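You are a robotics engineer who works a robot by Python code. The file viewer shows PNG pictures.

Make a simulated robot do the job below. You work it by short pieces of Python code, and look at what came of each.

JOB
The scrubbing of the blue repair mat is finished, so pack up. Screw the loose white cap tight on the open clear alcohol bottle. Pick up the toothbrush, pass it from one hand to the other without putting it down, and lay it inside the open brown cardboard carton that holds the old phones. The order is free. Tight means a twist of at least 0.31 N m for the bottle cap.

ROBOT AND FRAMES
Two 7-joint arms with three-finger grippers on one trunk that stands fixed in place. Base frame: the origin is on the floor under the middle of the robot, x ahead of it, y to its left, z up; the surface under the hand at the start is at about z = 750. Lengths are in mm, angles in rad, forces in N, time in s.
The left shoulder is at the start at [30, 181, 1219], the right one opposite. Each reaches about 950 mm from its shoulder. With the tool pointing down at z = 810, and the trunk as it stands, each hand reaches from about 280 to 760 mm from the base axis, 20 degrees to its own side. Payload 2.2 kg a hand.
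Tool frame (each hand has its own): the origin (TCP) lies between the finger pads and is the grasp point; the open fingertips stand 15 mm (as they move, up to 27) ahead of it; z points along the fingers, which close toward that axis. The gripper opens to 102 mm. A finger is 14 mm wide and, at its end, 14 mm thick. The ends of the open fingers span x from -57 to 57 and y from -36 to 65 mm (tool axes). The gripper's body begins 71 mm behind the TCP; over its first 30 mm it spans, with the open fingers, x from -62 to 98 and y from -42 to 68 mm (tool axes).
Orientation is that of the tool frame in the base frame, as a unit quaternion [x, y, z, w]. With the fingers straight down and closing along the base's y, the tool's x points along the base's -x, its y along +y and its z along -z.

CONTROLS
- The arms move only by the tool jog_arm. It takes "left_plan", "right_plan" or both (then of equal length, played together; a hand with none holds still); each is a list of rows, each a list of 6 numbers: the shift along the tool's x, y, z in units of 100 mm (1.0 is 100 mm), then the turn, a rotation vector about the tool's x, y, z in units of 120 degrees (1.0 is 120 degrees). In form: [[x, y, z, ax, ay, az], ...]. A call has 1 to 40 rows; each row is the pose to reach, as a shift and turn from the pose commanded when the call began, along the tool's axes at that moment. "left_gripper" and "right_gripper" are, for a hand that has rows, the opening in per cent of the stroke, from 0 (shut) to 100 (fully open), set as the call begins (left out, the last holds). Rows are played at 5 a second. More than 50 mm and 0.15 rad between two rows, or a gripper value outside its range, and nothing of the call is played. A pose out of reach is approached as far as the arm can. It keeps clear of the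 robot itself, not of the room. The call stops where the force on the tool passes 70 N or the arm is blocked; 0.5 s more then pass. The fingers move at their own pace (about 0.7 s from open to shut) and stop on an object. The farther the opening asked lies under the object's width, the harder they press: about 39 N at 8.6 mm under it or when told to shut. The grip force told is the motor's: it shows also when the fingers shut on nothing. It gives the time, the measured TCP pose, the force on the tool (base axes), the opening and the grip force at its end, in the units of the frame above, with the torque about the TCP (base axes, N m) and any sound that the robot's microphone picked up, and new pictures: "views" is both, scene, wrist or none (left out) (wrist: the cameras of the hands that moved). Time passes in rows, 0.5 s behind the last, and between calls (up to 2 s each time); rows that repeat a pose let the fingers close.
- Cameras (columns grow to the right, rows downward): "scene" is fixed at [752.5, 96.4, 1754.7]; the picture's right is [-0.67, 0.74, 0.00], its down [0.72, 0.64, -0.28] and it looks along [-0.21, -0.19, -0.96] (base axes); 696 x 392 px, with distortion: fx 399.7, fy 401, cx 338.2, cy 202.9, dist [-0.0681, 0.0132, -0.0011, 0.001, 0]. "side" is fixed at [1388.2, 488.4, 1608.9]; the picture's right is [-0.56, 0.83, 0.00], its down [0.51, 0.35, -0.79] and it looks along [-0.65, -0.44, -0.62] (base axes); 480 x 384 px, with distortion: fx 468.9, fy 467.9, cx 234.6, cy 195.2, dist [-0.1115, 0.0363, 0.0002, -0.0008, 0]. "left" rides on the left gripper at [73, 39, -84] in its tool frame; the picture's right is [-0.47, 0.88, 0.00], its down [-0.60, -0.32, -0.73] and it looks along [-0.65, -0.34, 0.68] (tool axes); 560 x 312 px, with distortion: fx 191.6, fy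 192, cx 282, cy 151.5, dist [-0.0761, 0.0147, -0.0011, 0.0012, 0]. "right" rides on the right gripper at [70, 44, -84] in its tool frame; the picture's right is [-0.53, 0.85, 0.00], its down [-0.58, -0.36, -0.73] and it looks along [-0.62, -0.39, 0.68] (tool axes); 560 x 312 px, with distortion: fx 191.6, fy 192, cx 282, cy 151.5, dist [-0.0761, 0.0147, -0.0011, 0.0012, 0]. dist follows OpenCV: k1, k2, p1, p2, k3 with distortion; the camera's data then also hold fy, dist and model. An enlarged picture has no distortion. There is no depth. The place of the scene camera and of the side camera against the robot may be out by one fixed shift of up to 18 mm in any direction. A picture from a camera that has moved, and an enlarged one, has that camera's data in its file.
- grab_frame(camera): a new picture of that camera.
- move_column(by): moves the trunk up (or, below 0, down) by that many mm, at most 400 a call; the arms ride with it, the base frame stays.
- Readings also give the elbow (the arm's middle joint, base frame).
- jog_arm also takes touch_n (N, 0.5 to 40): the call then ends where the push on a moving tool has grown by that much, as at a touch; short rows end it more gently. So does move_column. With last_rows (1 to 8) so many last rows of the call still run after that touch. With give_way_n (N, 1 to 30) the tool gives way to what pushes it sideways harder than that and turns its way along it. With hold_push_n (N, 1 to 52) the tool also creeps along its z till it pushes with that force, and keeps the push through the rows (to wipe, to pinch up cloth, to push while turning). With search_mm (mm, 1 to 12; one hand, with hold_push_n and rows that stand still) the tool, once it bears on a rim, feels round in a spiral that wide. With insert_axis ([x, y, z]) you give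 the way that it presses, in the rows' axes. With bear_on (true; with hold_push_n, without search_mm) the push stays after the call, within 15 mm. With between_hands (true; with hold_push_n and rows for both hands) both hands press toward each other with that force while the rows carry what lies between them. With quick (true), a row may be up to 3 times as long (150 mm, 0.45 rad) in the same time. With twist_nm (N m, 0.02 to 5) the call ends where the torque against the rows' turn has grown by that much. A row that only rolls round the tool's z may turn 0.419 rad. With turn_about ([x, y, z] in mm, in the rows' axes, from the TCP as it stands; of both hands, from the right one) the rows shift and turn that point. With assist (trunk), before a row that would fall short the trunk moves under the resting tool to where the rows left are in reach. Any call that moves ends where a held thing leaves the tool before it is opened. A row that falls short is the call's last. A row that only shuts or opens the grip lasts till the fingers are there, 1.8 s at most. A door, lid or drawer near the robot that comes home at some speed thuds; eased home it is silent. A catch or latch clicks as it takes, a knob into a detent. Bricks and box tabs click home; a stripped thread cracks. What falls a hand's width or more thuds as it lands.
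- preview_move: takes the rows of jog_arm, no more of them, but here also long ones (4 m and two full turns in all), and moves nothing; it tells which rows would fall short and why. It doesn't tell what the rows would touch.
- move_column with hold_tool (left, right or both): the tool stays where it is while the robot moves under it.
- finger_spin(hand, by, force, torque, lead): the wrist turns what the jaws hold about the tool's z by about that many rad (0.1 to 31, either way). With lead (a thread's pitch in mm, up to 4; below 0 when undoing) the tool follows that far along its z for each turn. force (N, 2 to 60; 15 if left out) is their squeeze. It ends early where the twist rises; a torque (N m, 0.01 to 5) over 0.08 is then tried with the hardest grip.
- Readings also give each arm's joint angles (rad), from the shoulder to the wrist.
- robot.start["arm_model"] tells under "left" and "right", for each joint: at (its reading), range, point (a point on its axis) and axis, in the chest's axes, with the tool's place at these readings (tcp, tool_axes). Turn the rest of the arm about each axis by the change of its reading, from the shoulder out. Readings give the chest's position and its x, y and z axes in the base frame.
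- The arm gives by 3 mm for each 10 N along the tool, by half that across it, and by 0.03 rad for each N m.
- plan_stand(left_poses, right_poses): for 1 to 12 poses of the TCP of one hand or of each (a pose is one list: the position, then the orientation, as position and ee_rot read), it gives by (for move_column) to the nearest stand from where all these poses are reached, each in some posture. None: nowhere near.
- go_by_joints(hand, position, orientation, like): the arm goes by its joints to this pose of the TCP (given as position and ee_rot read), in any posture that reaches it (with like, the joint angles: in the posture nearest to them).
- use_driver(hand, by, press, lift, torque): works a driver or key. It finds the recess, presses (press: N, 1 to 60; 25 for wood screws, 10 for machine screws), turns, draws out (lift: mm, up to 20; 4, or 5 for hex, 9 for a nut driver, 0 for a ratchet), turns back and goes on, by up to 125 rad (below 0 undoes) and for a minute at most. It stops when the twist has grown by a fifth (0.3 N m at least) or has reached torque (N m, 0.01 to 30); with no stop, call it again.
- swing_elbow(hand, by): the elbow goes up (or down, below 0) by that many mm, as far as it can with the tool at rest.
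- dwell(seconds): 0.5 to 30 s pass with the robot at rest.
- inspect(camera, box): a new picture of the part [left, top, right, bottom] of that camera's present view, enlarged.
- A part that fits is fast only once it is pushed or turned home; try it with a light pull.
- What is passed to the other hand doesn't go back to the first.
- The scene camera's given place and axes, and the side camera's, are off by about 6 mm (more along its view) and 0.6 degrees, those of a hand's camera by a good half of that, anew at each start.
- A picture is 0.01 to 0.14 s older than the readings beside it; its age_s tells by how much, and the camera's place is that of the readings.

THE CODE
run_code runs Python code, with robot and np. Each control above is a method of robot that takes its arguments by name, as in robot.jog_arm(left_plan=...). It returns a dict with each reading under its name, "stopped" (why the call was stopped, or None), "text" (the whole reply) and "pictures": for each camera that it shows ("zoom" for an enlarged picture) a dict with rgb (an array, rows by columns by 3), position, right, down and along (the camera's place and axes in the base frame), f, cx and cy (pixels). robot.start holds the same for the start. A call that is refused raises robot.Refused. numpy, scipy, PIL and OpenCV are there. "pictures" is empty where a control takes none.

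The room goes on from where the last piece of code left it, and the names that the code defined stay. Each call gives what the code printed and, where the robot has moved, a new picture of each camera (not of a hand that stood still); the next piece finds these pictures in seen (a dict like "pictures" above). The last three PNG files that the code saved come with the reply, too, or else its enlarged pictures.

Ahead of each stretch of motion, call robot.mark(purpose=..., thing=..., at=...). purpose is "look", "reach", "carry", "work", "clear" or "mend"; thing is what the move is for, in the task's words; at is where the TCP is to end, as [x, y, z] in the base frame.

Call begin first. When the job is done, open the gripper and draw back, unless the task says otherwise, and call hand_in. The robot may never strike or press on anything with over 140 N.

Request:
begin()

```text
The code runs in /workdir/runs/start0.
time_s: 0.0
left_position: [601.7, 162.4, 1177.2]
left_ee_rot: [-0.001, 1.0, 0.0, -0.001]
left_ft_force: [-0.6, 1.2, 0.0]
left_wrist_torque: [-0.01, -0.03, -0.03]
left_finger_gap: 100.1
left_finger_force: 0.2
left_joint angles: [-0.141, 0.592, 0.028, 1.395, -0.374, 1.201, 0.291]
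left_elbow: [272.7, 246.3, 1500.2]
right_position: [571.7, -338.9, 1088.2]
right_ee_rot: [0.0, 1.0, 0.001, -0.001]
right_ft_force: [0.3, -0.3, -0.9]
right_wrist_torque: [0.01, -0.03, -0.03]
right_finger_gap: 99.7
right_finger_force: 0.1
right_joint angles: [0.208, 0.466, 0.209, 1.422, -0.408, 1.005, 0.005]
right_elbow: [254.5, -327.6, 1476.0]
trunk travel left (down, up): [-304.0, 236.0]
chest position: [3.3, -0.7, 1219.1]
chest axes: [[1.0, 0.0002, -0.0036], [-0.0002, 1.0, 0.0006], [0.0036, -0.0006, 1.0]]
at 0 s; pictures: scene, right, left, side
```

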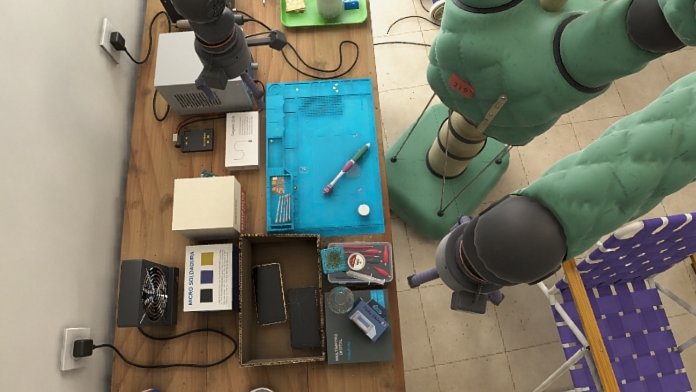

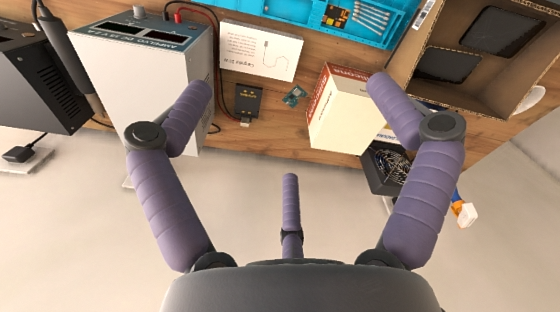

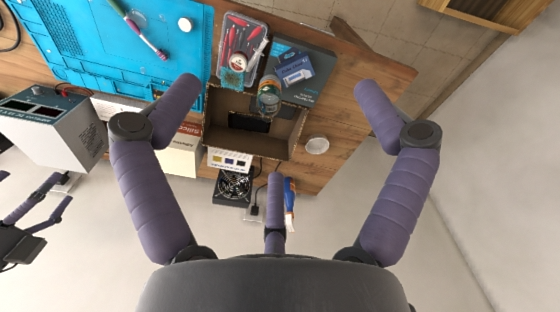

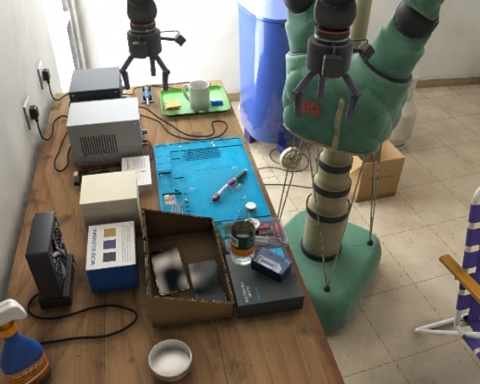

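```python
import json
s=robot.start
print({k:(v if k not in('pictures',) else None) for k,v in s.items()})
for c,p in s['pictures'].items():
    print(c,{k:v for k,v in p.items() if k!='rgb'})
from PIL import Image
def sv(p,name):
    Image.fromarray(p['rgb']).save(name)
z1=robot.inspect(camera='scene',box=[300,130,400,230]); print(z1['text'])
z2=robot.inspect(camera='scene',box=[300,250,410,360])
z3=robot.inspect(camera='side',box=[195,160,305,290])
for i,z in enumerate([z1,z2,z3]):
    p=z['pictures']['zoom']; print(p['rgb'].shape,{k:v for k,v in p.items() if k!='rgb'}); sv(p,f'z{i}.png')
```

```text
{'stopped': None, 'text': 'time_s: 0.0\nleft_position: [601.7, 162.4, 1177.2]\nleft_ee_rot: [-0.001, 1.0, 0.0, -0.001]\nleft_ft_force: [-0.6, 1.2, 0.0]\nleft_wrist_torque: [-0.01, -0.03, -0.03]\nleft_finger_gap: 100.1\nleft_finger_force: 0.2\nleft_joint angles: [-0.141, 0.592, 0.028, 1.395, -0.374, 1.201, 0.291]\nleft_elbow: [272.7, 246.3, 1500.2]\nright_position: [571.7, -338.9, 1088.2]\nright_ee_rot: [0.0, 1.0, 0.001, -0.001]\nright_ft_force: [0.3, -0.3, -0.9]\nright_wrist_torque: [0.01, -0.03, -0.03]\nright_finger_gap: 99.7\nright_finger_force: 0.1\nright_joint angles: [0.208, 0.466, 0.209, 1.422, -0.408, 1.005, 0.005]\nright_elbow: [254.5, -327.6, 1476.0]\ntrunk travel left (down, up): [-304.0, 236.0]\nchest position: [3.3, -0.7, 1219.1]\nchest axes: [[1.0, 0.0002, -0.0036], [-0.0002, 1.0, 0.0006], [0.0036, -0.0006, 1.0]]', 'time_s': 0.0, 'left_position': [601.7, 162.4, 1177.2], 'left_ee_rot': [-0.001, 1.0, 0.0, -0.001], 'left_ft_force': [-0.6, 1.2, 0.0], 'left_wrist_torque': [-0.01, -0.03, -0.03], 'left_finger_gap': 100.1, 'left_finger_force': 0.2, 'left_joint angles': [-0.141, 0.592, 0.028, 1.395, -0.374, 1.201, 0.291], 'left_elbow': [272.7, 246.3, 1500.2], 'right_position':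 [571.7, -338.9, 1088.2], 'right_ee_rot': [0.0, 1.0, 0.001, -0.001], 'right_ft_force': [0.3, -0.3, -0.9], 'right_wrist_torque': [0.01, -0.03, -0.03], 'right_finger_gap': 99.7, 'right_finger_force': 0.1, 'right_joint angles': [0.208, 0.466, 0.209, 1.422, -0.408, 1.005, 0.005], 'right_elbow': [254.5, -327.6, 1476.0], 'trunk travel left (down, up)': [-304.0, 236.0], 'chest position': [3.3, -0.7, 1219.1], 'chest axes': [[1.0, 0.0002, -0.0036], [-0.0002, 1.0, 0.0006], [0.0036, -0.0006, 1.0]], 'pictures': None, 'arm_model': {'left': {'at': [-0.14207, 0.59254, 0.02827, 1.39365, -0.37315, 1.20079, 0.29164], 'range': [[-2.25147, 2.25147], [-1.46608, 2.05949], [-0.45379, 1.65806], [0.03491, 2.56563], [-2.86234, 2.86234], [-2.00713, 2.00713], [-3.00197, 3.00197]], 'point': [[26.2, 124.4, -156.0], [25.6, 181.9, 1.3], [128.6, 221.4, 152.6], [266.5, 247.5, 282.2], [381.6, 227.5, 275.9], [592.0, 164.6, 192.2], [592.4, 164.6, 122.2]], 'axis': [[-0.0034, 0.3434, 0.9392], [0.1429, 0.9297, -0.3395], [0.1429, 0.9297, -0.3395], [0.1429, 0.9297, -0.3395], [-0.8954, 0.2676, 0.356], [0.2868, 0.958, 0.0012], [-0.0061, 0.0005, 1.0]], 'slides': [False, False, False, False, False, False, False], 'tcp': [593.4, 164.5, -36.3], 'tool_axes': [[-1.0, -0.0007, -0.0061], [-0.0007, 1.0, -0.0005], [0.0061, -0.0005, -1.0]]}, 'right': {'at': [0.20804, 0.46618, 0.20857, 1.42297, -0.40788, 1.00531, 0.00489], 'range': [[-2.25147, 2.25147], [-1.46608, 2.05949], [-0.45379, 1.65806], [0.03491, 2.56563], [-2.86234, 2.86234], [-2.00713, 2.00713], [-3.00197, 3.00197]], 'point': [[26.2, -123.2, -155.8], [25.6, -180.5, 1.5], [107.4, -254.1, 153.0], [250.5, -324.5, 258.2], [362.8, -339.0, 229.1], [562.0, -337.9, 104.4], [562.5, -338.0, 34.4]], 'axis': [[0.0034, 0.3424, -0.9396], [0.2053, 0.9193, 0.3357], [0.2053, 0.9193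, 0.3357], [0.2053, 0.9193, 0.3357], [0.8476, 0.0044, -0.5306], [-0.0056, 1.0, -0.0006], [0.0062, -0.0005, -1.0]], 'slides': [False, False, False, False, False, False, False], 'tcp': [563.4, -338.0, -124.1], 'tool_axes': [[-1.0, -0.0007, -0.0062], [-0.0007, 1.0, -0.0005], [0.0062, -0.0005, -1.0]]}}}
scene {'position': array([ 752.5,   96.4, 1754.7]), 'right': array([-0.6672,  0.7449,  0.    ]), 'down': array([ 0.7154,  0.6408, -0.2787]), 'along': array([-0.2076, -0.1859, -0.9604]), 'f': 399.7, 'cx': 338.2, 'cy': 202.9, 'fy': 401.0, 'dist': array([-0.0681,  0.0132, -0.0011,  0.001 ,  0.    ]), 'model': 'radial', 'age_s': 0.085}
right {'position': array([ 500.9, -295.3, 1172.2]), 'right': array([ 5.335e-01,  8.459e-01, -6.000e-04]), 'down': array([ 0.5783, -0.3641,  0.7301]), 'along': array([ 0.6173, -0.3898, -0.6833]), 'f': 191.6, 'cx': 282.0, 'cy': 151.5, 'fy': 192.0, 'dist': array([-0.0761,  0.0147, -0.0011,  0.0012,  0.    ]), 'model': 'radial', 'age_s': 0.093}
left {'position': array([ 528.9,  201.5, 1260.7]), 'right': array([0.4633, 0.8862, 0.0015]), 'down': array([ 0.6045, -0.3173,  0.7306]), 'along': array([ 0.6479, -0.3376, -0.6828]), 'f': 191.6, 'cx': 282.0, 'cy': 151.5, 'fy': 192.0, 'dist': array([-0.0761,  0.0147, -0.0011,  0.0012,  0.    ]), 'model': 'radial', 'age_s': 0.069}
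side {'position': array([1388.2,  488.4, 1608.9]), 'right': array([-0.5614,  0.8275,  0.    ]), 'down': array([ 0.5127,  0.3478, -0.785 ]), 'along': array([-0.6496, -0.4407, -0.6195]), 'f': 468.9, 'cx': 234.6, 'cy': 195.2, 'fy': 467.9, 'dist': array([-0.1115,  0.0363,  0.0002, -0.0008,  0.    ]), 'model': 'radial', 'age_s': 0.082}
3.90 times; it has an f, cx and cy of its own
(390, 696, 3) {'position': array([ 752.5,   96.4, 1754.7]), 'right': array([-0.6672,  0.7449,  0.    ]), 'down': array([ 0.7154,  0.6408, -0.2787]), 'along': array([-0.2076, -0.1859, -0.9604]), 'f': 1557.7, 'cx': 301.8, 'cy': 283.8, 'age_s': 0.085}
(390, 696, 3) {'position': array([ 752.5,   96.4, 1754.7]), 'right': array([-0.6672,  0.7449,  0.    ]), 'down': array([ 0.7154,  0.6408, -0.2787]), 'along': array([-0.2076, -0.1859, -0.9604]), 'f': 1392.8, 'cx': 288.8, 'cy': -163.8, 'age_s': 0.085}
(384, 480, 3) {'position': array([1388.2,  488.4, 1608.9]), 'right': array([-0.5614,  0.8275,  0.    ]), 'down': array([ 0.5127,  0.3478, -0.785 ]), 'along': array([-0.6496, -0.4407, -0.6195]), 'f': 1373.6, 'cx': 194.3, 'cy': 103.6, 'age_s': 0.082}
at 0 s; pictures: z0.png, z1.png, z2.png
```

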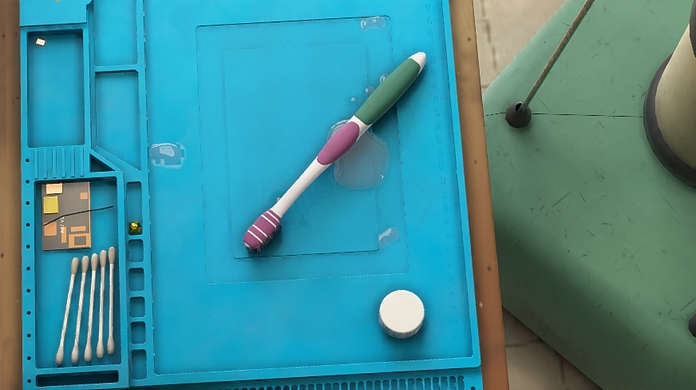

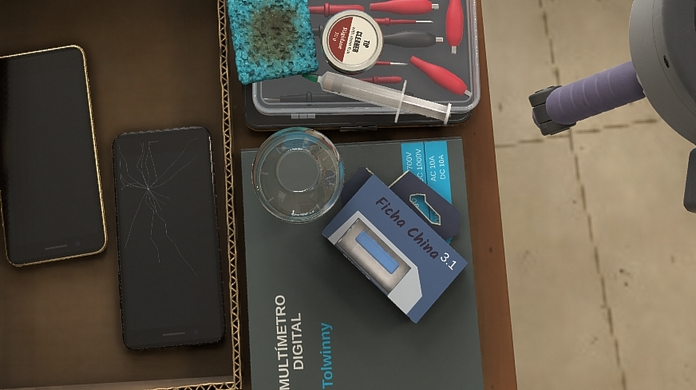

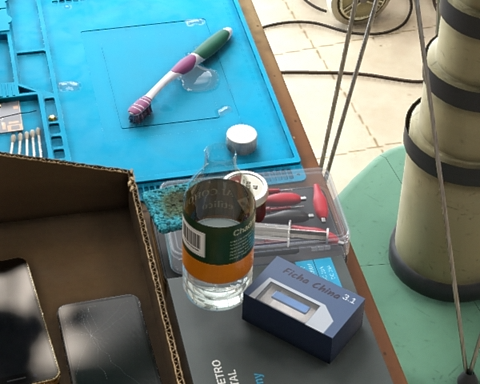

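```python
import cv2
from scipy.spatial.transform import Rotation as Rot
np.set_printoptions(precision=3,suppress=True,linewidth=160)
def ray(p,u,v):
    if 'dist' in p and p.get('dist') is not None:
        K=np.array([[p['f'],0,p['cx']],[0,p.get('fy',p['f']),p['cy']],[0,0,1.]])
        x,y=cv2.undistortPointsIter(np.array([[[u,v]]],float),K,np.array(p['dist'],float),None,None,(cv2.TERM_CRITERIA_COUNT|cv2.TERM_CRITERIA_EPS,100,1e-9))[0,0]
    else:
        x,y=(u-p['cx'])/p['f'],(v-p['cy'])/p.get('fy',p['f'])
    d=np.array(p['along'])+x*np.array(p['right'])+y*np.array(p['down'])
    return np.array(p['position'],float),d/np.linalg.norm(d)
def proj(p,X):
    X=np.atleast_2d(np.array(X,float))-np.array(p['position'])
    c=np.stack([X@p['right'],X@p['down'],X@p['along']],1)
    K=np.array([[p['f'],0,p['cx']],[0,p.get('fy',p['f']),p['cy']],[0,0,1.]])
    d=np.array(p['dist'],float) if p.get('dist') is not None else np.zeros(5)
    return cv2.projectPoints(c,np.zeros(3),np.zeros(3),K,d)[0][:,0]
def onz(p,u,v,z):
    o,d=ray(p,u,v); return o+d*(z-o[2])/d[2]
def tri(*obs):
    A=np.zeros((3,3));b=np.zeros(3);R=[]
    for p,u,v in obs:
        o,d=ray(p,u,v);M=np.eye(3)-np.outer(d,d);A+=M;b+=M@o;R.append((o,M))
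    X=np.linalg.solve(A,b)
    return X,[round(float(np.linalg.norm(M@(X-o))),1) for o,M in R]
def zoom(cam,box,name=None,up=1):
    p=robot.inspect(camera=cam,box=box)['pictures']['zoom']
    if name:
        im=Image.fromarray(p['rgb'])
        if up!=1: im=im.resize((im.width*up,im.height*up),Image.LANCZOS)
        im.save(name)
    return p
P0=s['pictures']
Zs1,Zs2,Zd1=[z['pictures']['zoom'] for z in (z1,z2,z3)]
print('cap top',tri((Zs1,402,311),(Zd1,241,134)))
print('brush tail',tri((Zs1,423,54),(Zd1,230,28)))
print('brush head',tri((Zs1,248,245),(Zd1,131,113)))
Zd2=zoom('side',[208,195,288,270],'a.png',2)
Zl1=zoom('left',[235,45,325,125],'b.png',2)
Zl2=zoom('left',[95,0,215,70],'c.png',2)
```

```text
cap top (array([513.259, -40.578, 765.812]), [8.4, 8.4])
brush tail (array([ 361.305, -151.793,  758.078]), [8.4, 8.4])
brush head (array([ 547.191, -146.923,  765.694]), [8.6, 8.6])
at 0 s; pictures: a.png, b.png, c.png
```

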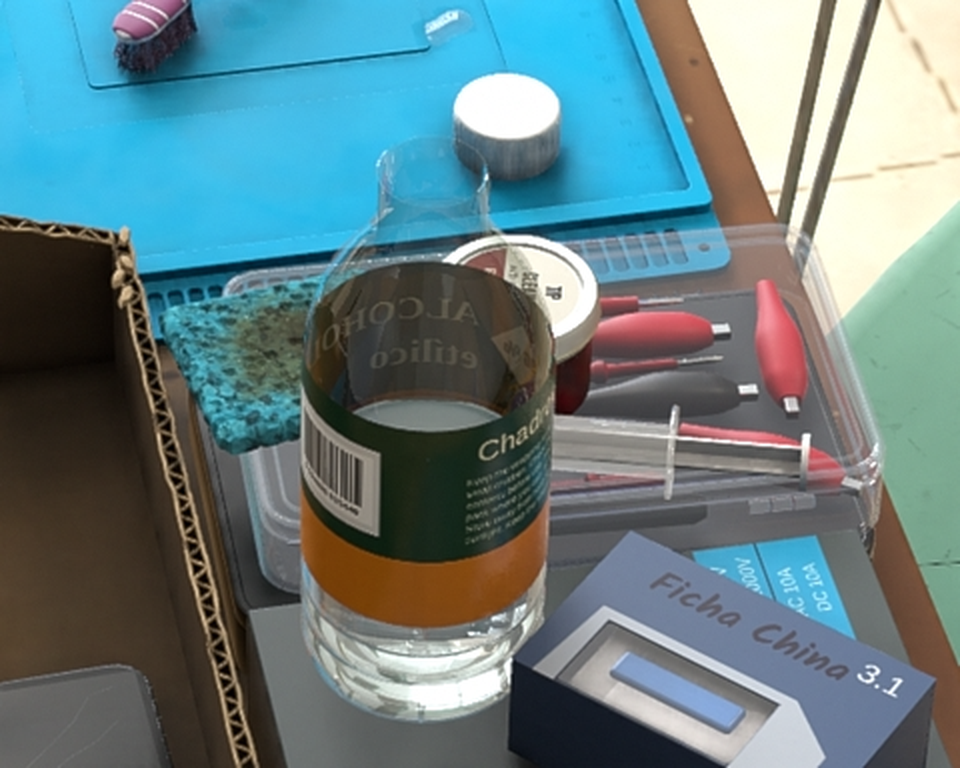

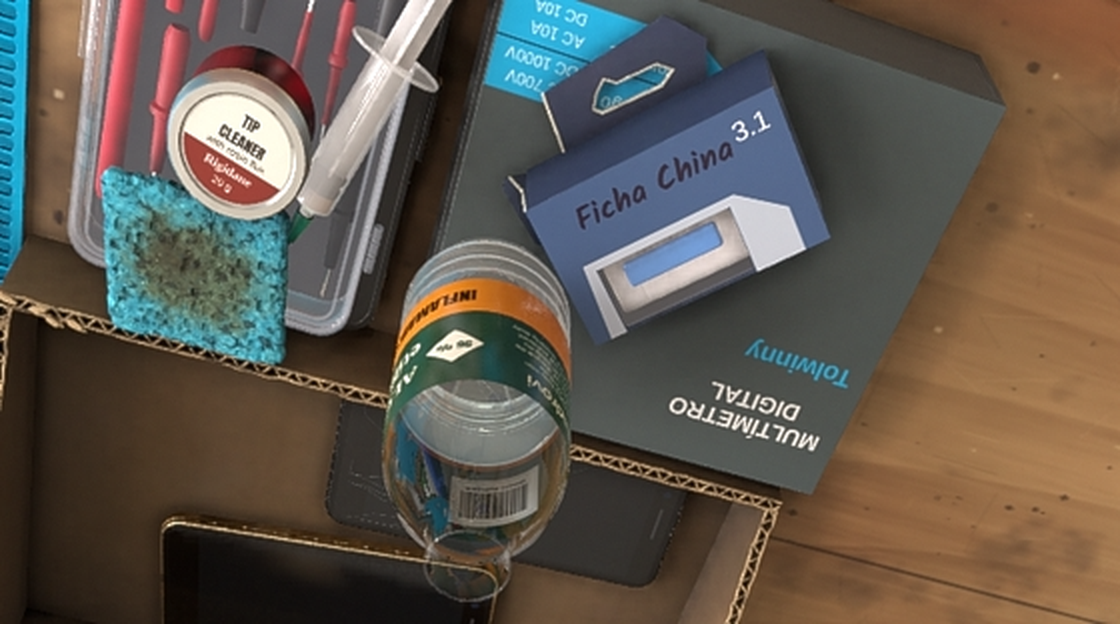

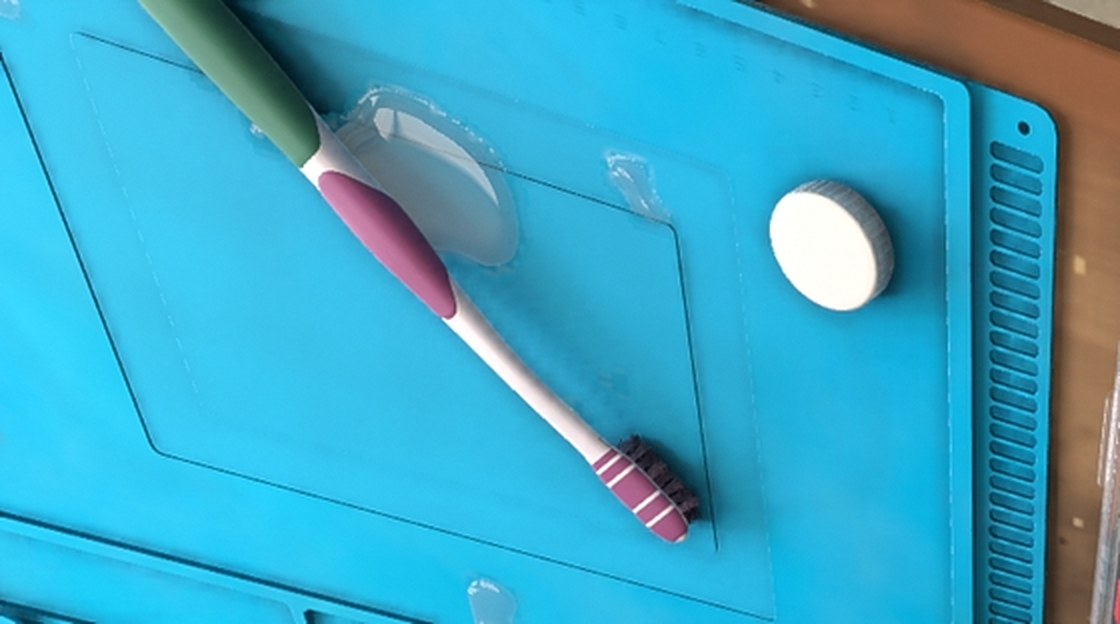

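```python
Zs3=zoom('scene',[310,265,400,330],'a.png',2)
Zs4=zoom('scene',[305,175,400,245],'b.png',2)
Zs5=zoom('scene',[225,225,405,375],'c.png',2)
```

```text
at 0 s; pictures: a.png, b.png, c.png
```

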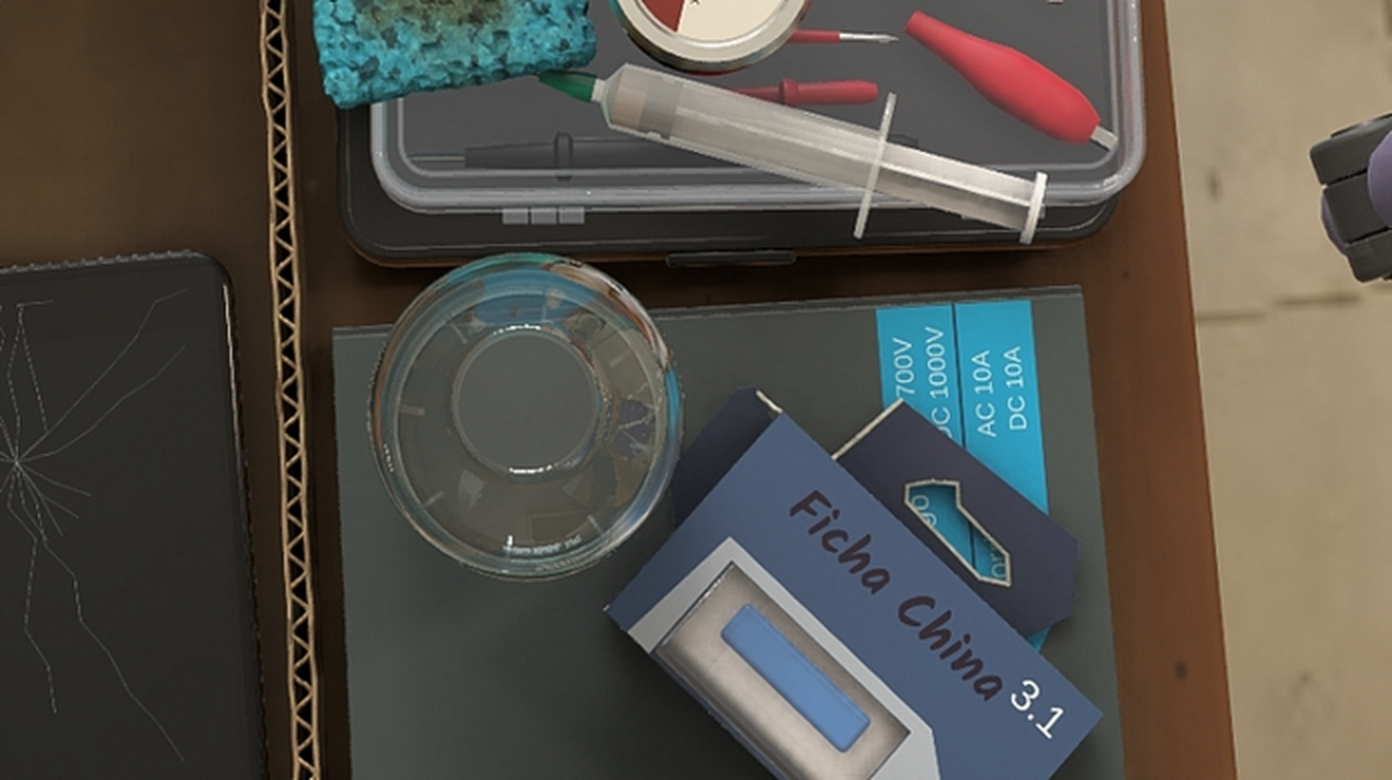

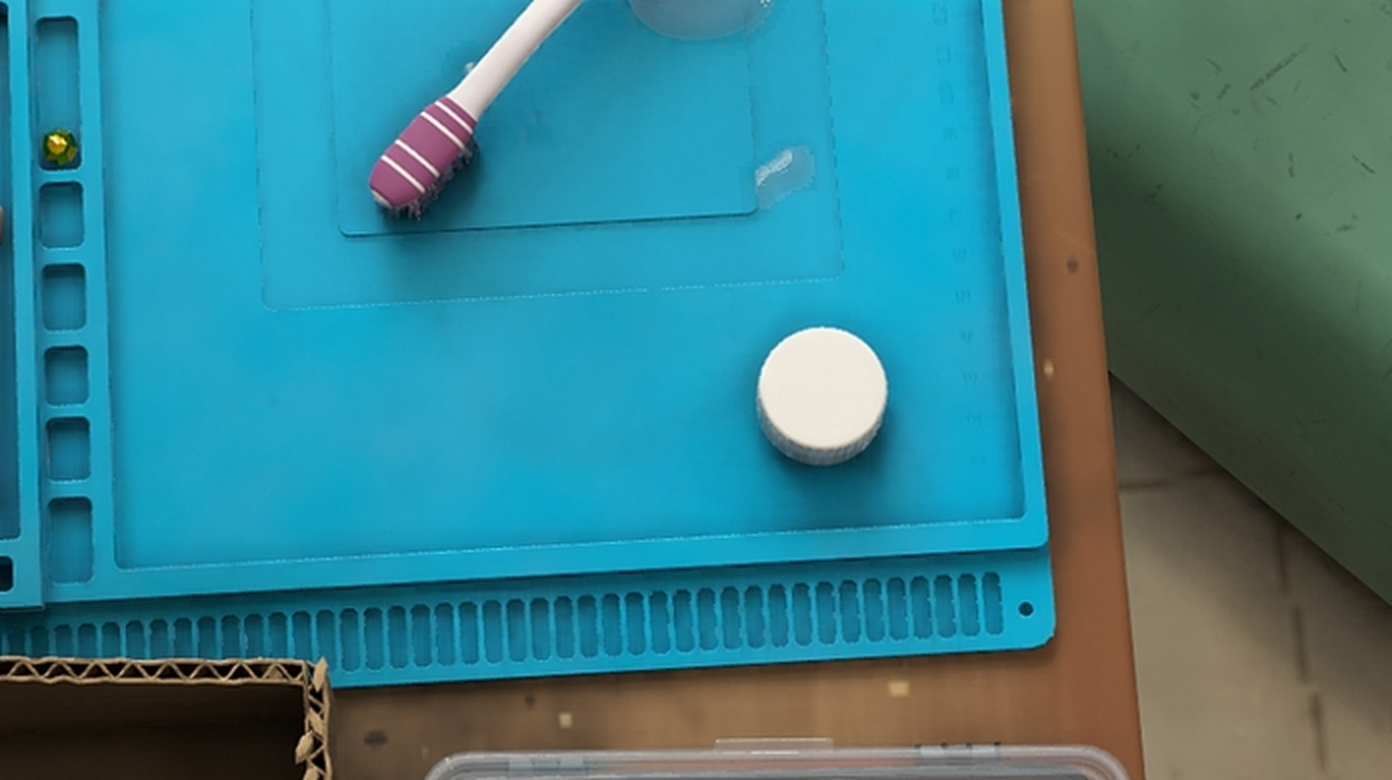

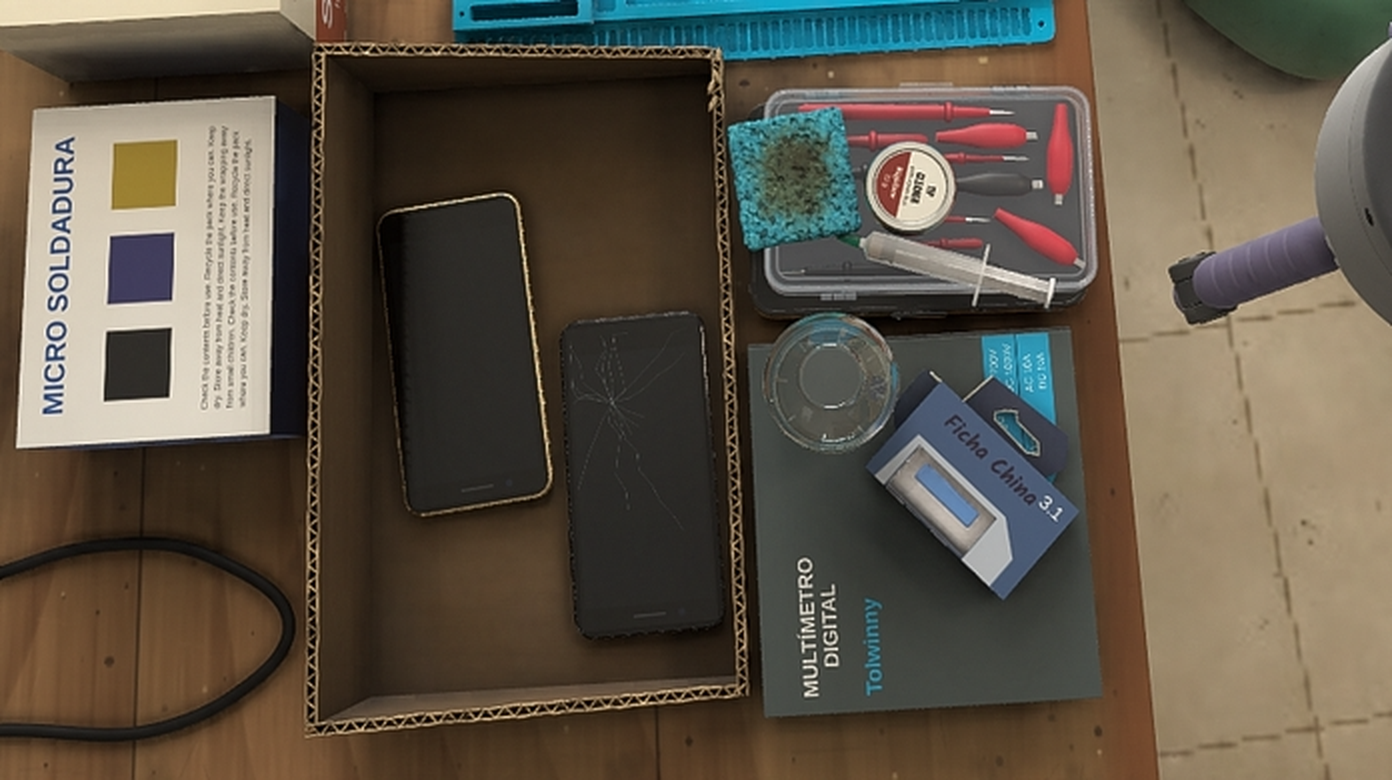

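```python
Zd3=zoom('side',[130,195,310,335],'a.png',3)
Zr1=zoom('right',[210,0,410,150],'b.png',2)
Zs6=zoom('scene',[165,100,305,245],'c.png',2)
```

```text
at 0 s; pictures: a.png, b.png, c.png
```

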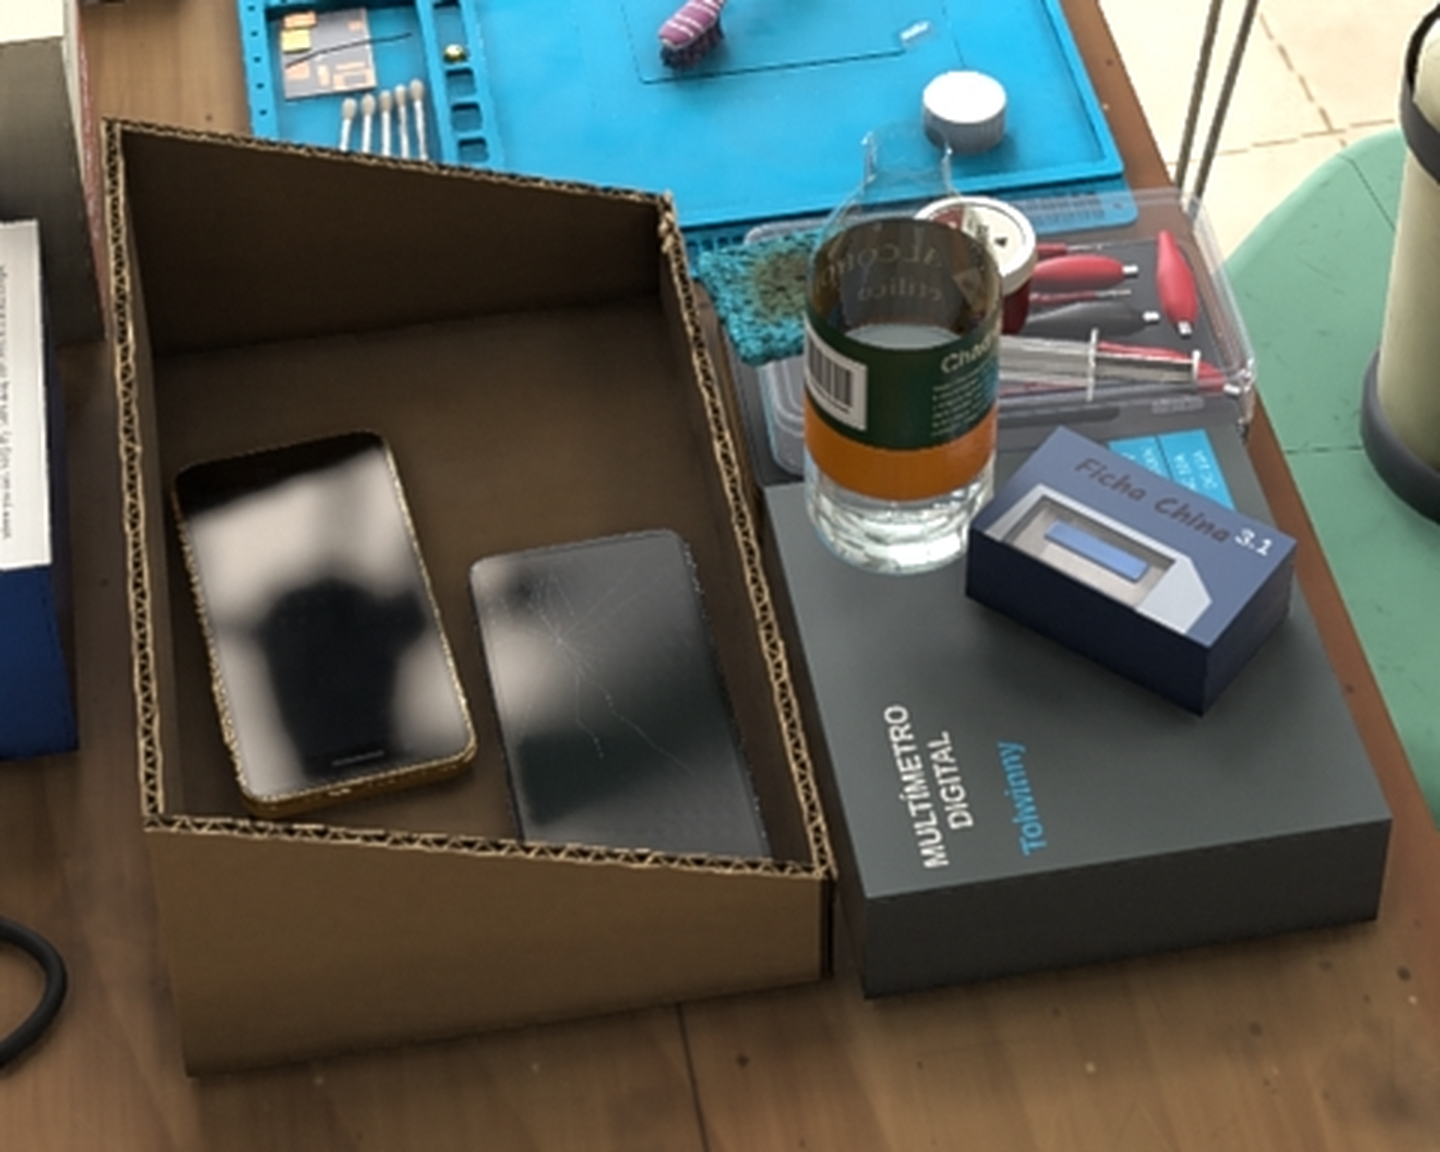

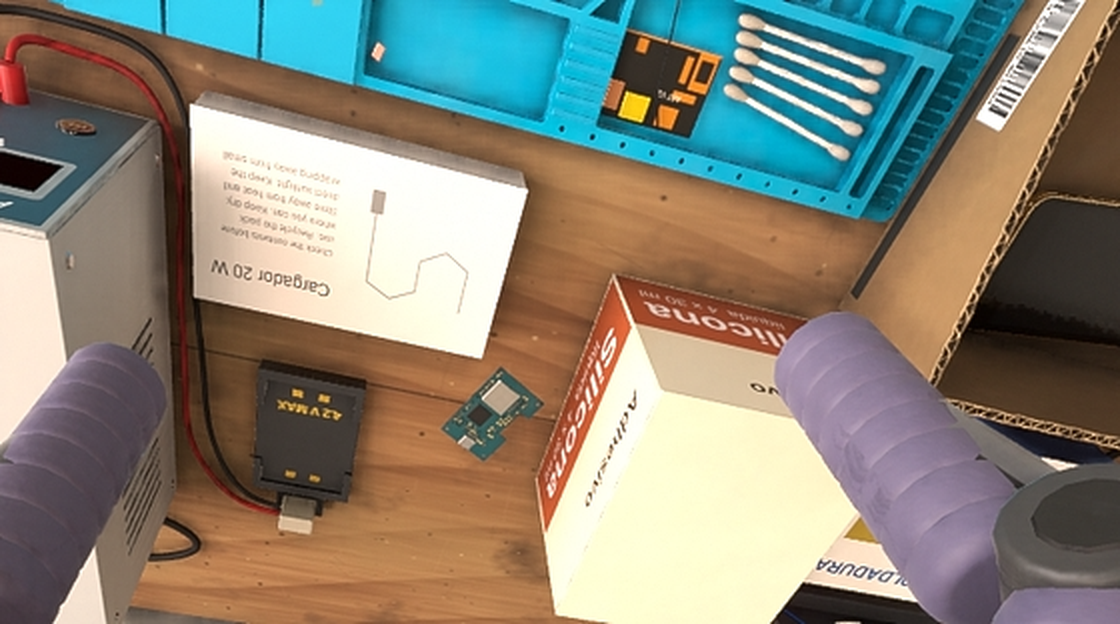

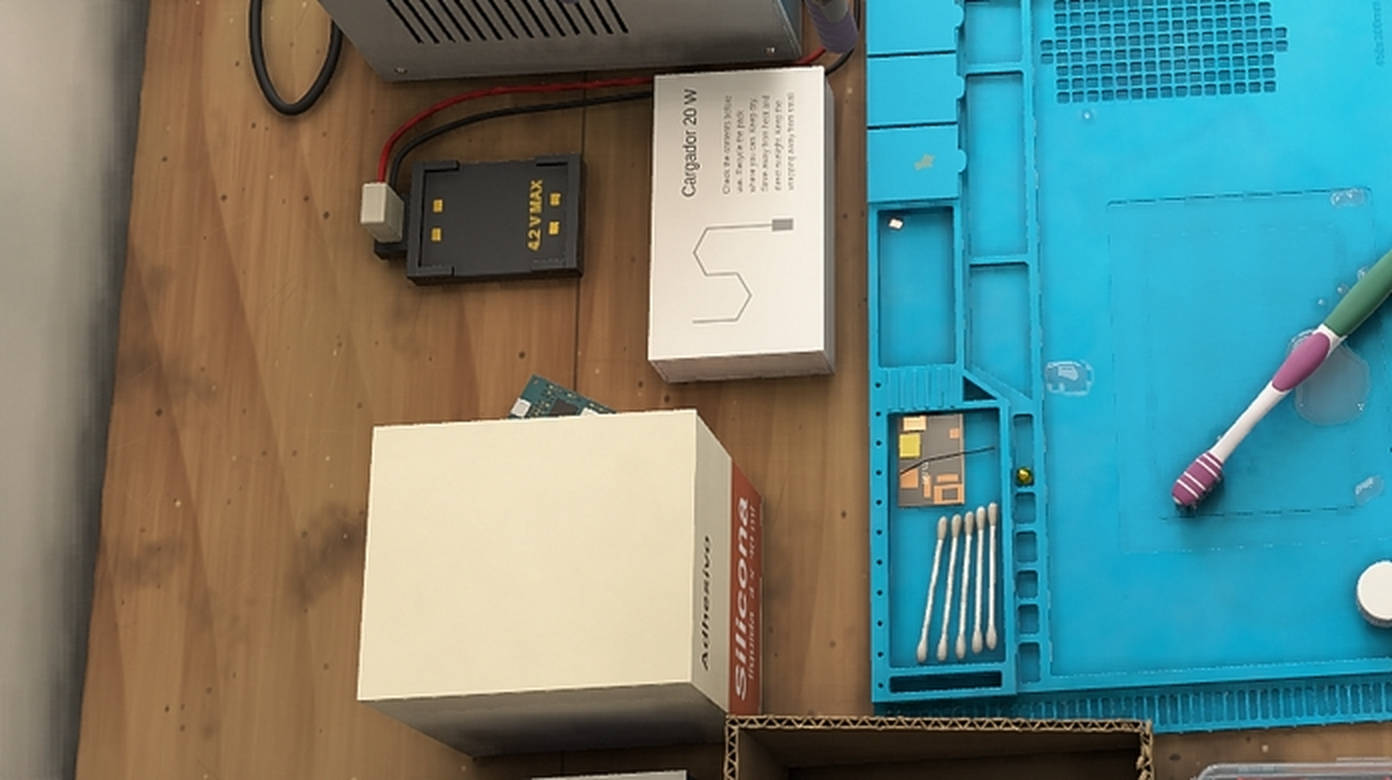

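```python
Zd4=zoom('side',[70,130,250,235],'a.png',3)
Zl3=zoom('left',[150,30,350,185],'b.png',2)
Zd5=zoom('side',[280,20,380,125],'c.png',2)
```

```text
at 0 s; pictures: a.png, b.png, c.png
```

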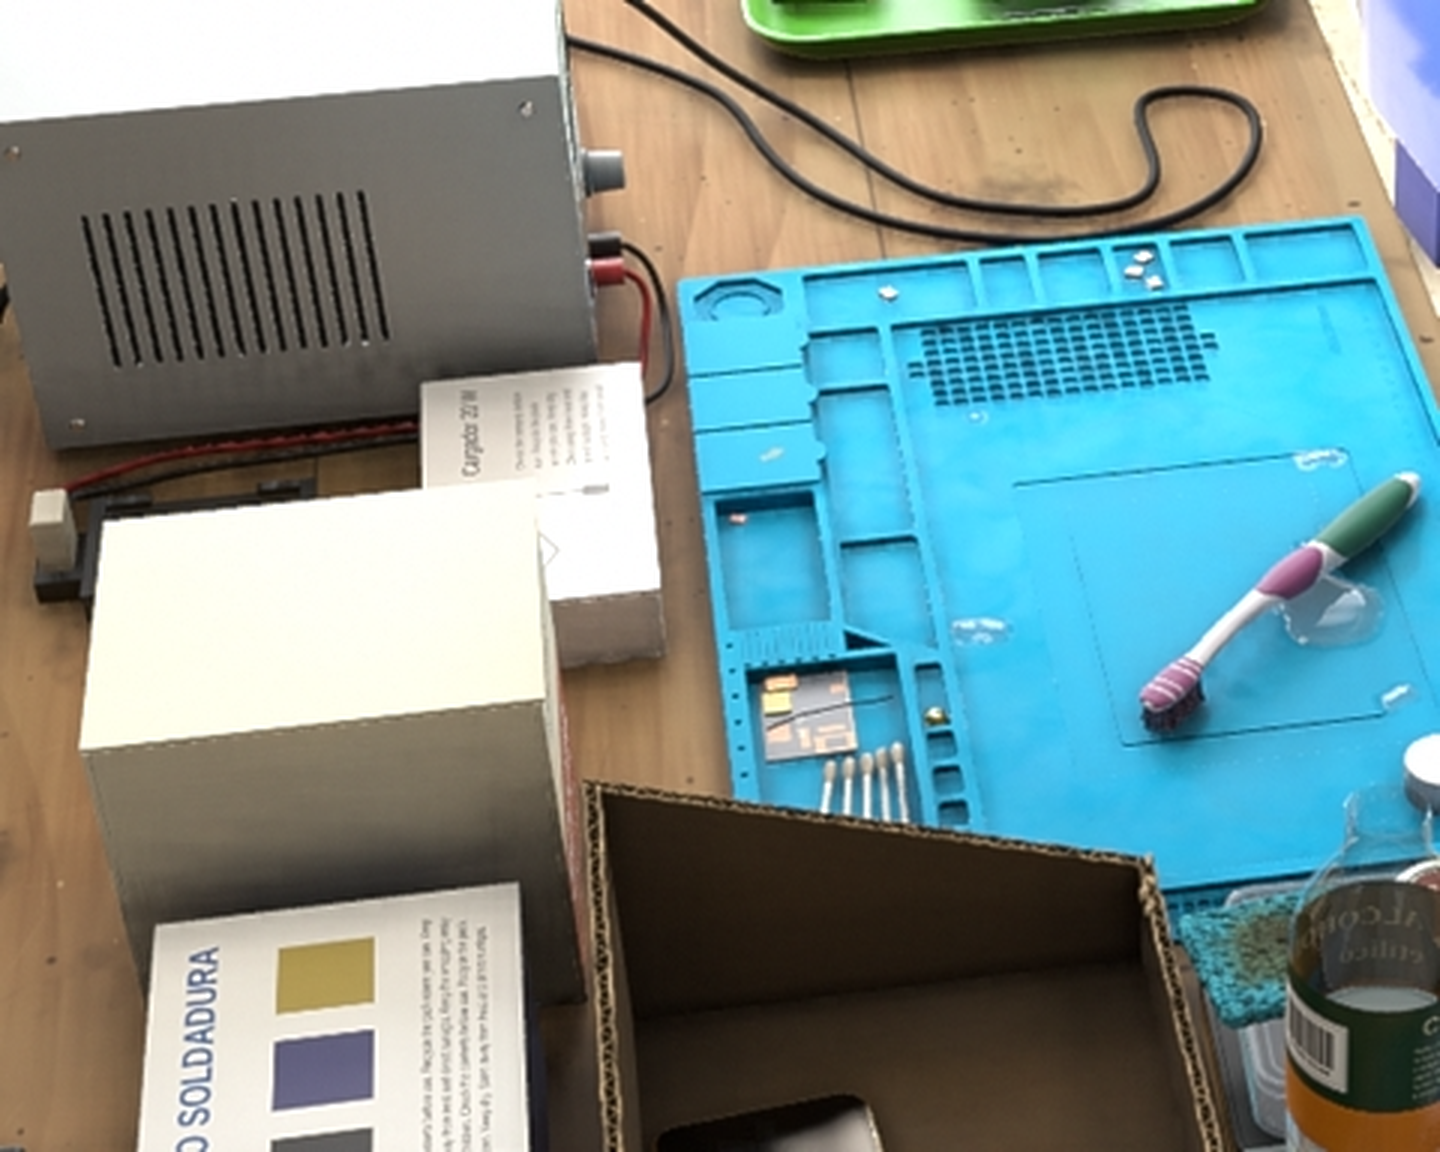

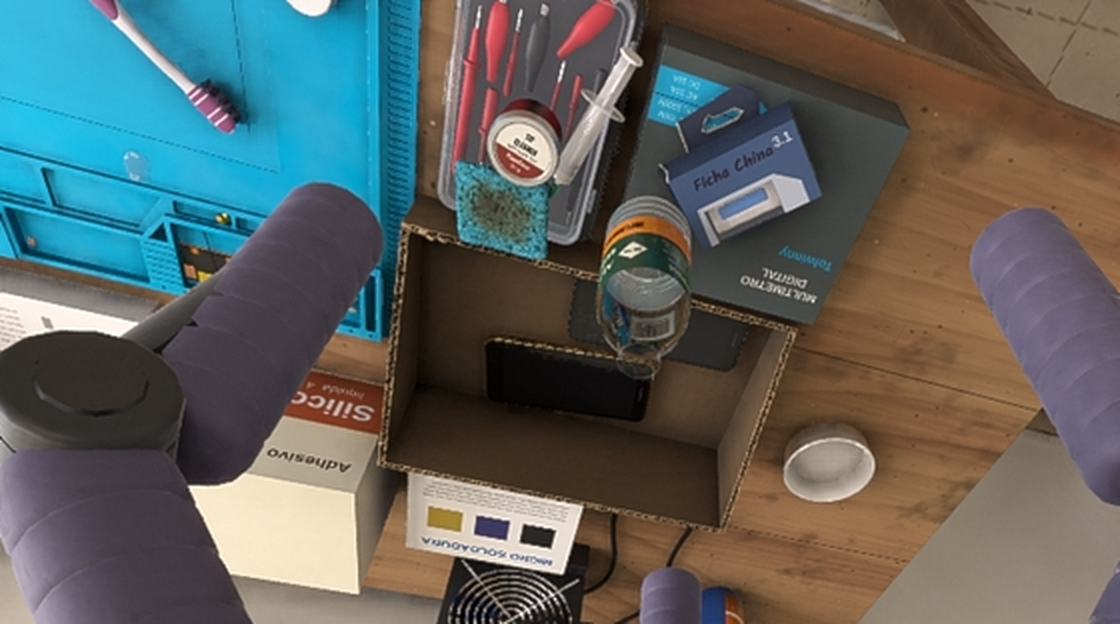

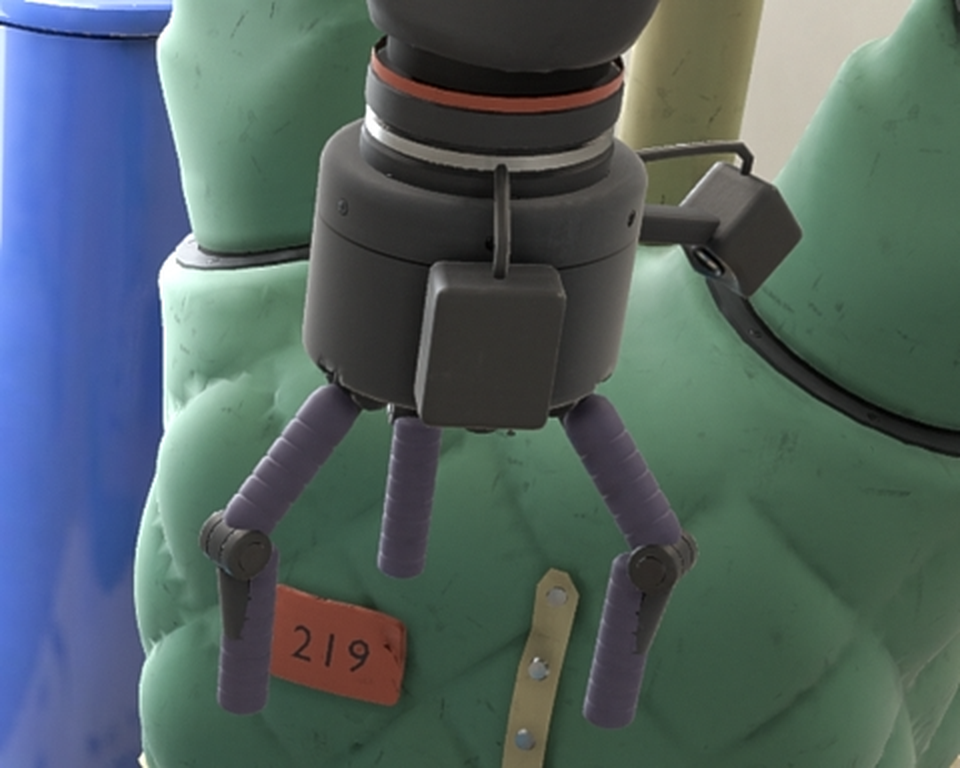

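```python
from scipy.optimize import least_squares
def O(cam,p,u,v,k=1): return (cam,p,(u+0.5)/k-0.5,(v+0.5)/k-0.5)
def toolR(r,h): return Rot.from_quat(r[h+'_ee_rot']).as_matrix()
for p in (Zl1,Zl2,Zl3,P0['left']): p['Rt']=toolR(s,'left')
for p in (Zr1,P0['right']): p['Rt']=toolR(s,'right')
L={
'hole':[O('scene',Zs4,1025,609,2),O('side',Zd2,704,247,2),O('left',Zl2,1023,128,2)],
'cap':[O('scene',Zs4,823,388,2),O('side',Zd2,507,105,2),O('left',Zl2,823,250,2)],
'f1':[O('scene',Zs3,781,413,2),O('side',Zd2,631,531,2),O('left',Zl1,527,208,2)],
'f2':[O('scene',Zs3,1102,714,2),O('side',Zd2,936,678,2),O('left',Zl1,774,82,2)],
'f3':[O('scene',Zs5,1002,599,2),O('side',Zd3,1208,648,3),O('left',Zl1,830,237,2)],
'f4':[O('scene',Zs3,606,609,2),O('side',Zd2,512,657,2),O('left',Zl1,598,346,2)],
'm1':[O('scene',Zs5,765,717,2),O('side',Zd3,867,897,3),O('left',Zl1,811,493,2)],
'm2':[O('scene',Zs5,1102,696,2),O('side',Zd3,1391,818,3),O('left',Zl1,1006,105,2)],
'c1':[O('scene',Zs5,314,42,2),O('side',Zd3,103,118,3),O('left',Zl3,378,467,2)],
'c2':[O('scene',Zs5,306,736,2),O('side',Zd3,143,828,3),O('left',Zl3,724,531,2)],
'c3':[O('scene',Zs5,748,695,2),O('side',Zd3,835,877,3),O('left',Zl1,782,501,2)],
'c4':[O('scene',Zs5,721,48,2),O('side',Zd3,672,197,3),O('left',Zl3,402,224,2)],
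'gold':[O('scene',Zs6,1024,476,2),O('side',Zd4,936,715,3),O('left',Zl3,224,219,2)],
'chip':[O('scene',Zs6,895,223,2),O('side',Zd4,738,518,3),O('left',Zl3,32,243,2),O('right',Zr1,378,52,2)],
'yel':[O('scene',Zs6,909,444,2),O('side',Zd4,776,700,3),O('right',Zr1,634,107,2)],
'w1':[O('scene',Zs6,654,75,2),O('side',Zd4,421,383,3),O('right',Zr1,194,297,2)],
'w2':[O('scene',Zs6,823,67,2),O('side',Zd4,640,363,3),O('right',Zr1,191,104,2)],
'w3':[O('scene',Zs6,824,350,2),O('side',Zd4,660,589,3),O('right',Zr1,528,188,2)],
'w4':[O('scene',Zs6,649,360,2),O('right',Zr1,482,358,2)],
's1':[O('scene',Zs6,695,409,2),O('side',Zd4,535,479,3),O('right',Zr1,662,390,2)],
's2':[O('scene',Zs6,373,427,2),O('side',Zd4,104,521,3),O('right',Zr1,556,614,2)],
's3':[O('scene',Zs6,692,681,2),O('side',Zd4,545,699,3),O('left',Zl3,356,492,2)],
's4':[O('scene',Zs6,358,699,2),O('side',Zd4,80,749,3),O('left',Zl3,359,593,2)],
'tin':[O('scene',Zs5,911,185,2),O('left',Zl1,237,148,2)],
'ysq':[O('scene',Zs5,145,175,2),O('side',Zd4,325,975,3),O('left',Zl3,444,519,2)],
'rc1':[O('scene',Zs4,755,212,2),O('side',Zd2,429,49,2),O('left',Zl2,674,225,2)],
}
CAM={c:np.zeros(6) for c in('scene','side','left','right')}
def corr(cam,p,x=None):
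    x=CAM[cam] if x is None else x
    q=dict(p); t=x[:3]; r=x[3:]
    if cam in('left','right'): t=p['Rt']@t; r=p['Rt']@r
    R=Rot.from_rotvec(r).as_matrix()
    q['position']=np.array(p['position'])+t
    for k in('right','down','along'): q[k]=R@np.array(p[k])
    return q
def T(*obs): return tri(*[(corr(c,p),u,v) for c,p,u,v in obs])
def bundle(L,extra=None,verbose=True):
    names=list(L); cams=list(CAM)
    X0=np.array([T(*L[n])[0] for n in names])
    x0=np.concatenate([np.concatenate([CAM[c] for c in cams]),np.zeros(3),X0.ravel()])
    def f(x):
        cs={c:x[6*i:6*i+6] for i,c in enumerate(cams)}; sh=x[24:27]; X=x[27:].reshape(-1,3); r=[]
        for n,Xi in zip(names,X):
            for c,p,u,v in L[n]:
                e=(proj(corr(c,p,cs[c]),Xi)[0]-[u,v])/p['f']/(0.0007 if c in('scene','side') else 0.0018); r+=list(e)
        for c in('scene','side'): r+=list((cs[c][:3]-sh)/5)+list(cs[c][3:]/0.008)
        for c in('left','right'): r+=list(cs[c][:3]/2.5)+list(cs[c][3:]/0.0045)
        r+=list(sh/9)
        if extra: r+=list(extra(dict(zip(names,X)),cs))
        return np.array(r)
    res=least_squares(f,x0,x_scale='jac',loss='soft_l1',f_scale=2)
    for i,c in enumerate(cams): CAM[c]=res.x[6*i:6*i+6]
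    X=dict(zip(names,res.x[27:].reshape(-1,3)))
    if verbose:
        print('cost',res.cost,'shift',res.x[24:27])
        for c in cams: print(c,CAM[c][:3],np.degrees(CAM[c][3:]))
        for n in names: print(n,X[n].round(1),T(*L[n])[1])
    return X
X=bundle(L)
print('mouth',T(O('scene',Zs3,526,399,2),O('side',Zd2,433,170,2),O('left',Zl1,467,567,2)))
print('tail',T(O('scene',Zs1,423,54),O('side',Zd4,1416,477,3)))
print('head',T(O('scene',Zs4,376,200,2),O('side',Zd4,1145,702,3),O('left',Zl2,684,540,2)))
```

```text
cost 12.84717772978464 shift [ -0.566  -4.805 -10.313]
scene [ 0.396 -6.502 -9.022] [-0.153 -0.578  0.155]
side [ -1.706  -4.563 -14.733] [0.176 0.416 0.025]
left [-0.269  1.007 -0.54 ] [-0.091 -0.156  0.041]
right [ 0.224 -0.634 -0.155] [0.047 0.028 0.01 ]
hole [527.8  24.6 753.9] [0.2, 0.1, 0.2]
cap [522.4 -41.7 768.3] [0.3, 0.3, 0.3]
f1 [695.3 100.3 824.4] [0.4, 0.2, 0.3]
f2 [696.4 180.5 824.4] [0.4, 0.2, 0.4]
f3 [746.4 179.2 824.3] [0.1, 0.3, 0.2]
f4 [744.6  99.4 825.3] [0.4, 0.3, 0.3]
m1 [852.  136.8 795.3] [0.4, 0.1, 0.4]
m2 [747.3 240.3 794.6] [0.1, 0.1, 0.1]
c1 [ 773.9 -204.9  854.3] [0.8, 1.2, 1.1]
c2 [976.8  -0.6 853.7] [0.5, 0.8, 0.6]
c3 [850.5 125.4 794.3] [0.1, 0.1, 0.2]
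c4 [647.7 -78.5 794.1] [0.5, 1.3, 1.4]
gold [ 595.3 -213.9  757.5] [0.1, 0.6, 0.6]
chip [ 541.4 -356.5  756. ] [0.3, 0.2, 0.3, 0.0]
yel [ 621.4 -267.6  757.8] [0.1, 0.1, 0.0]
w1 [ 570.4 -492.8  783.1] [0.1, 0.0, 0.0]
w2 [ 510.  -432.4  782.6] [0.1, 0.1, 0.1]
w3 [ 617.9 -323.3  782.4] [0.1, 0.3, 0.2]
w4 [ 678.5 -383.   783.3] [0.2, 0.2]
s1 [ 688.  -303.7  879.7] [0.4, 0.4, 0.1]
s2 [ 787.2 -402.   880.5] [0.1, 0.1, 0.1]
s3 [ 773.  -217.8  879. ] [0.2, 0.4, 0.6]
s4 [ 871.8 -316.6  879.4] [0.2, 0.3, 0.2]
tin [639.6  33.5 824.4] [0.1, 0.1]
ysq [ 867.6 -226.5  830.2] [0.8, 0.2, 0.9]
rc1 [497.4 -83.4 752.5] [0.1, 0.4, 0.3]
mouth (array([729.453,  65.799, 940.455]), [0.3, 0.4, 0.6])
tail (array([ 373.541, -151.284,  760.667]), [0.1, 0.1])
head (array([ 557.489, -147.273,  768.782]), [0.1, 0.8, 0.7])
at 0 s; pictures: none, as the robot has not moved
```

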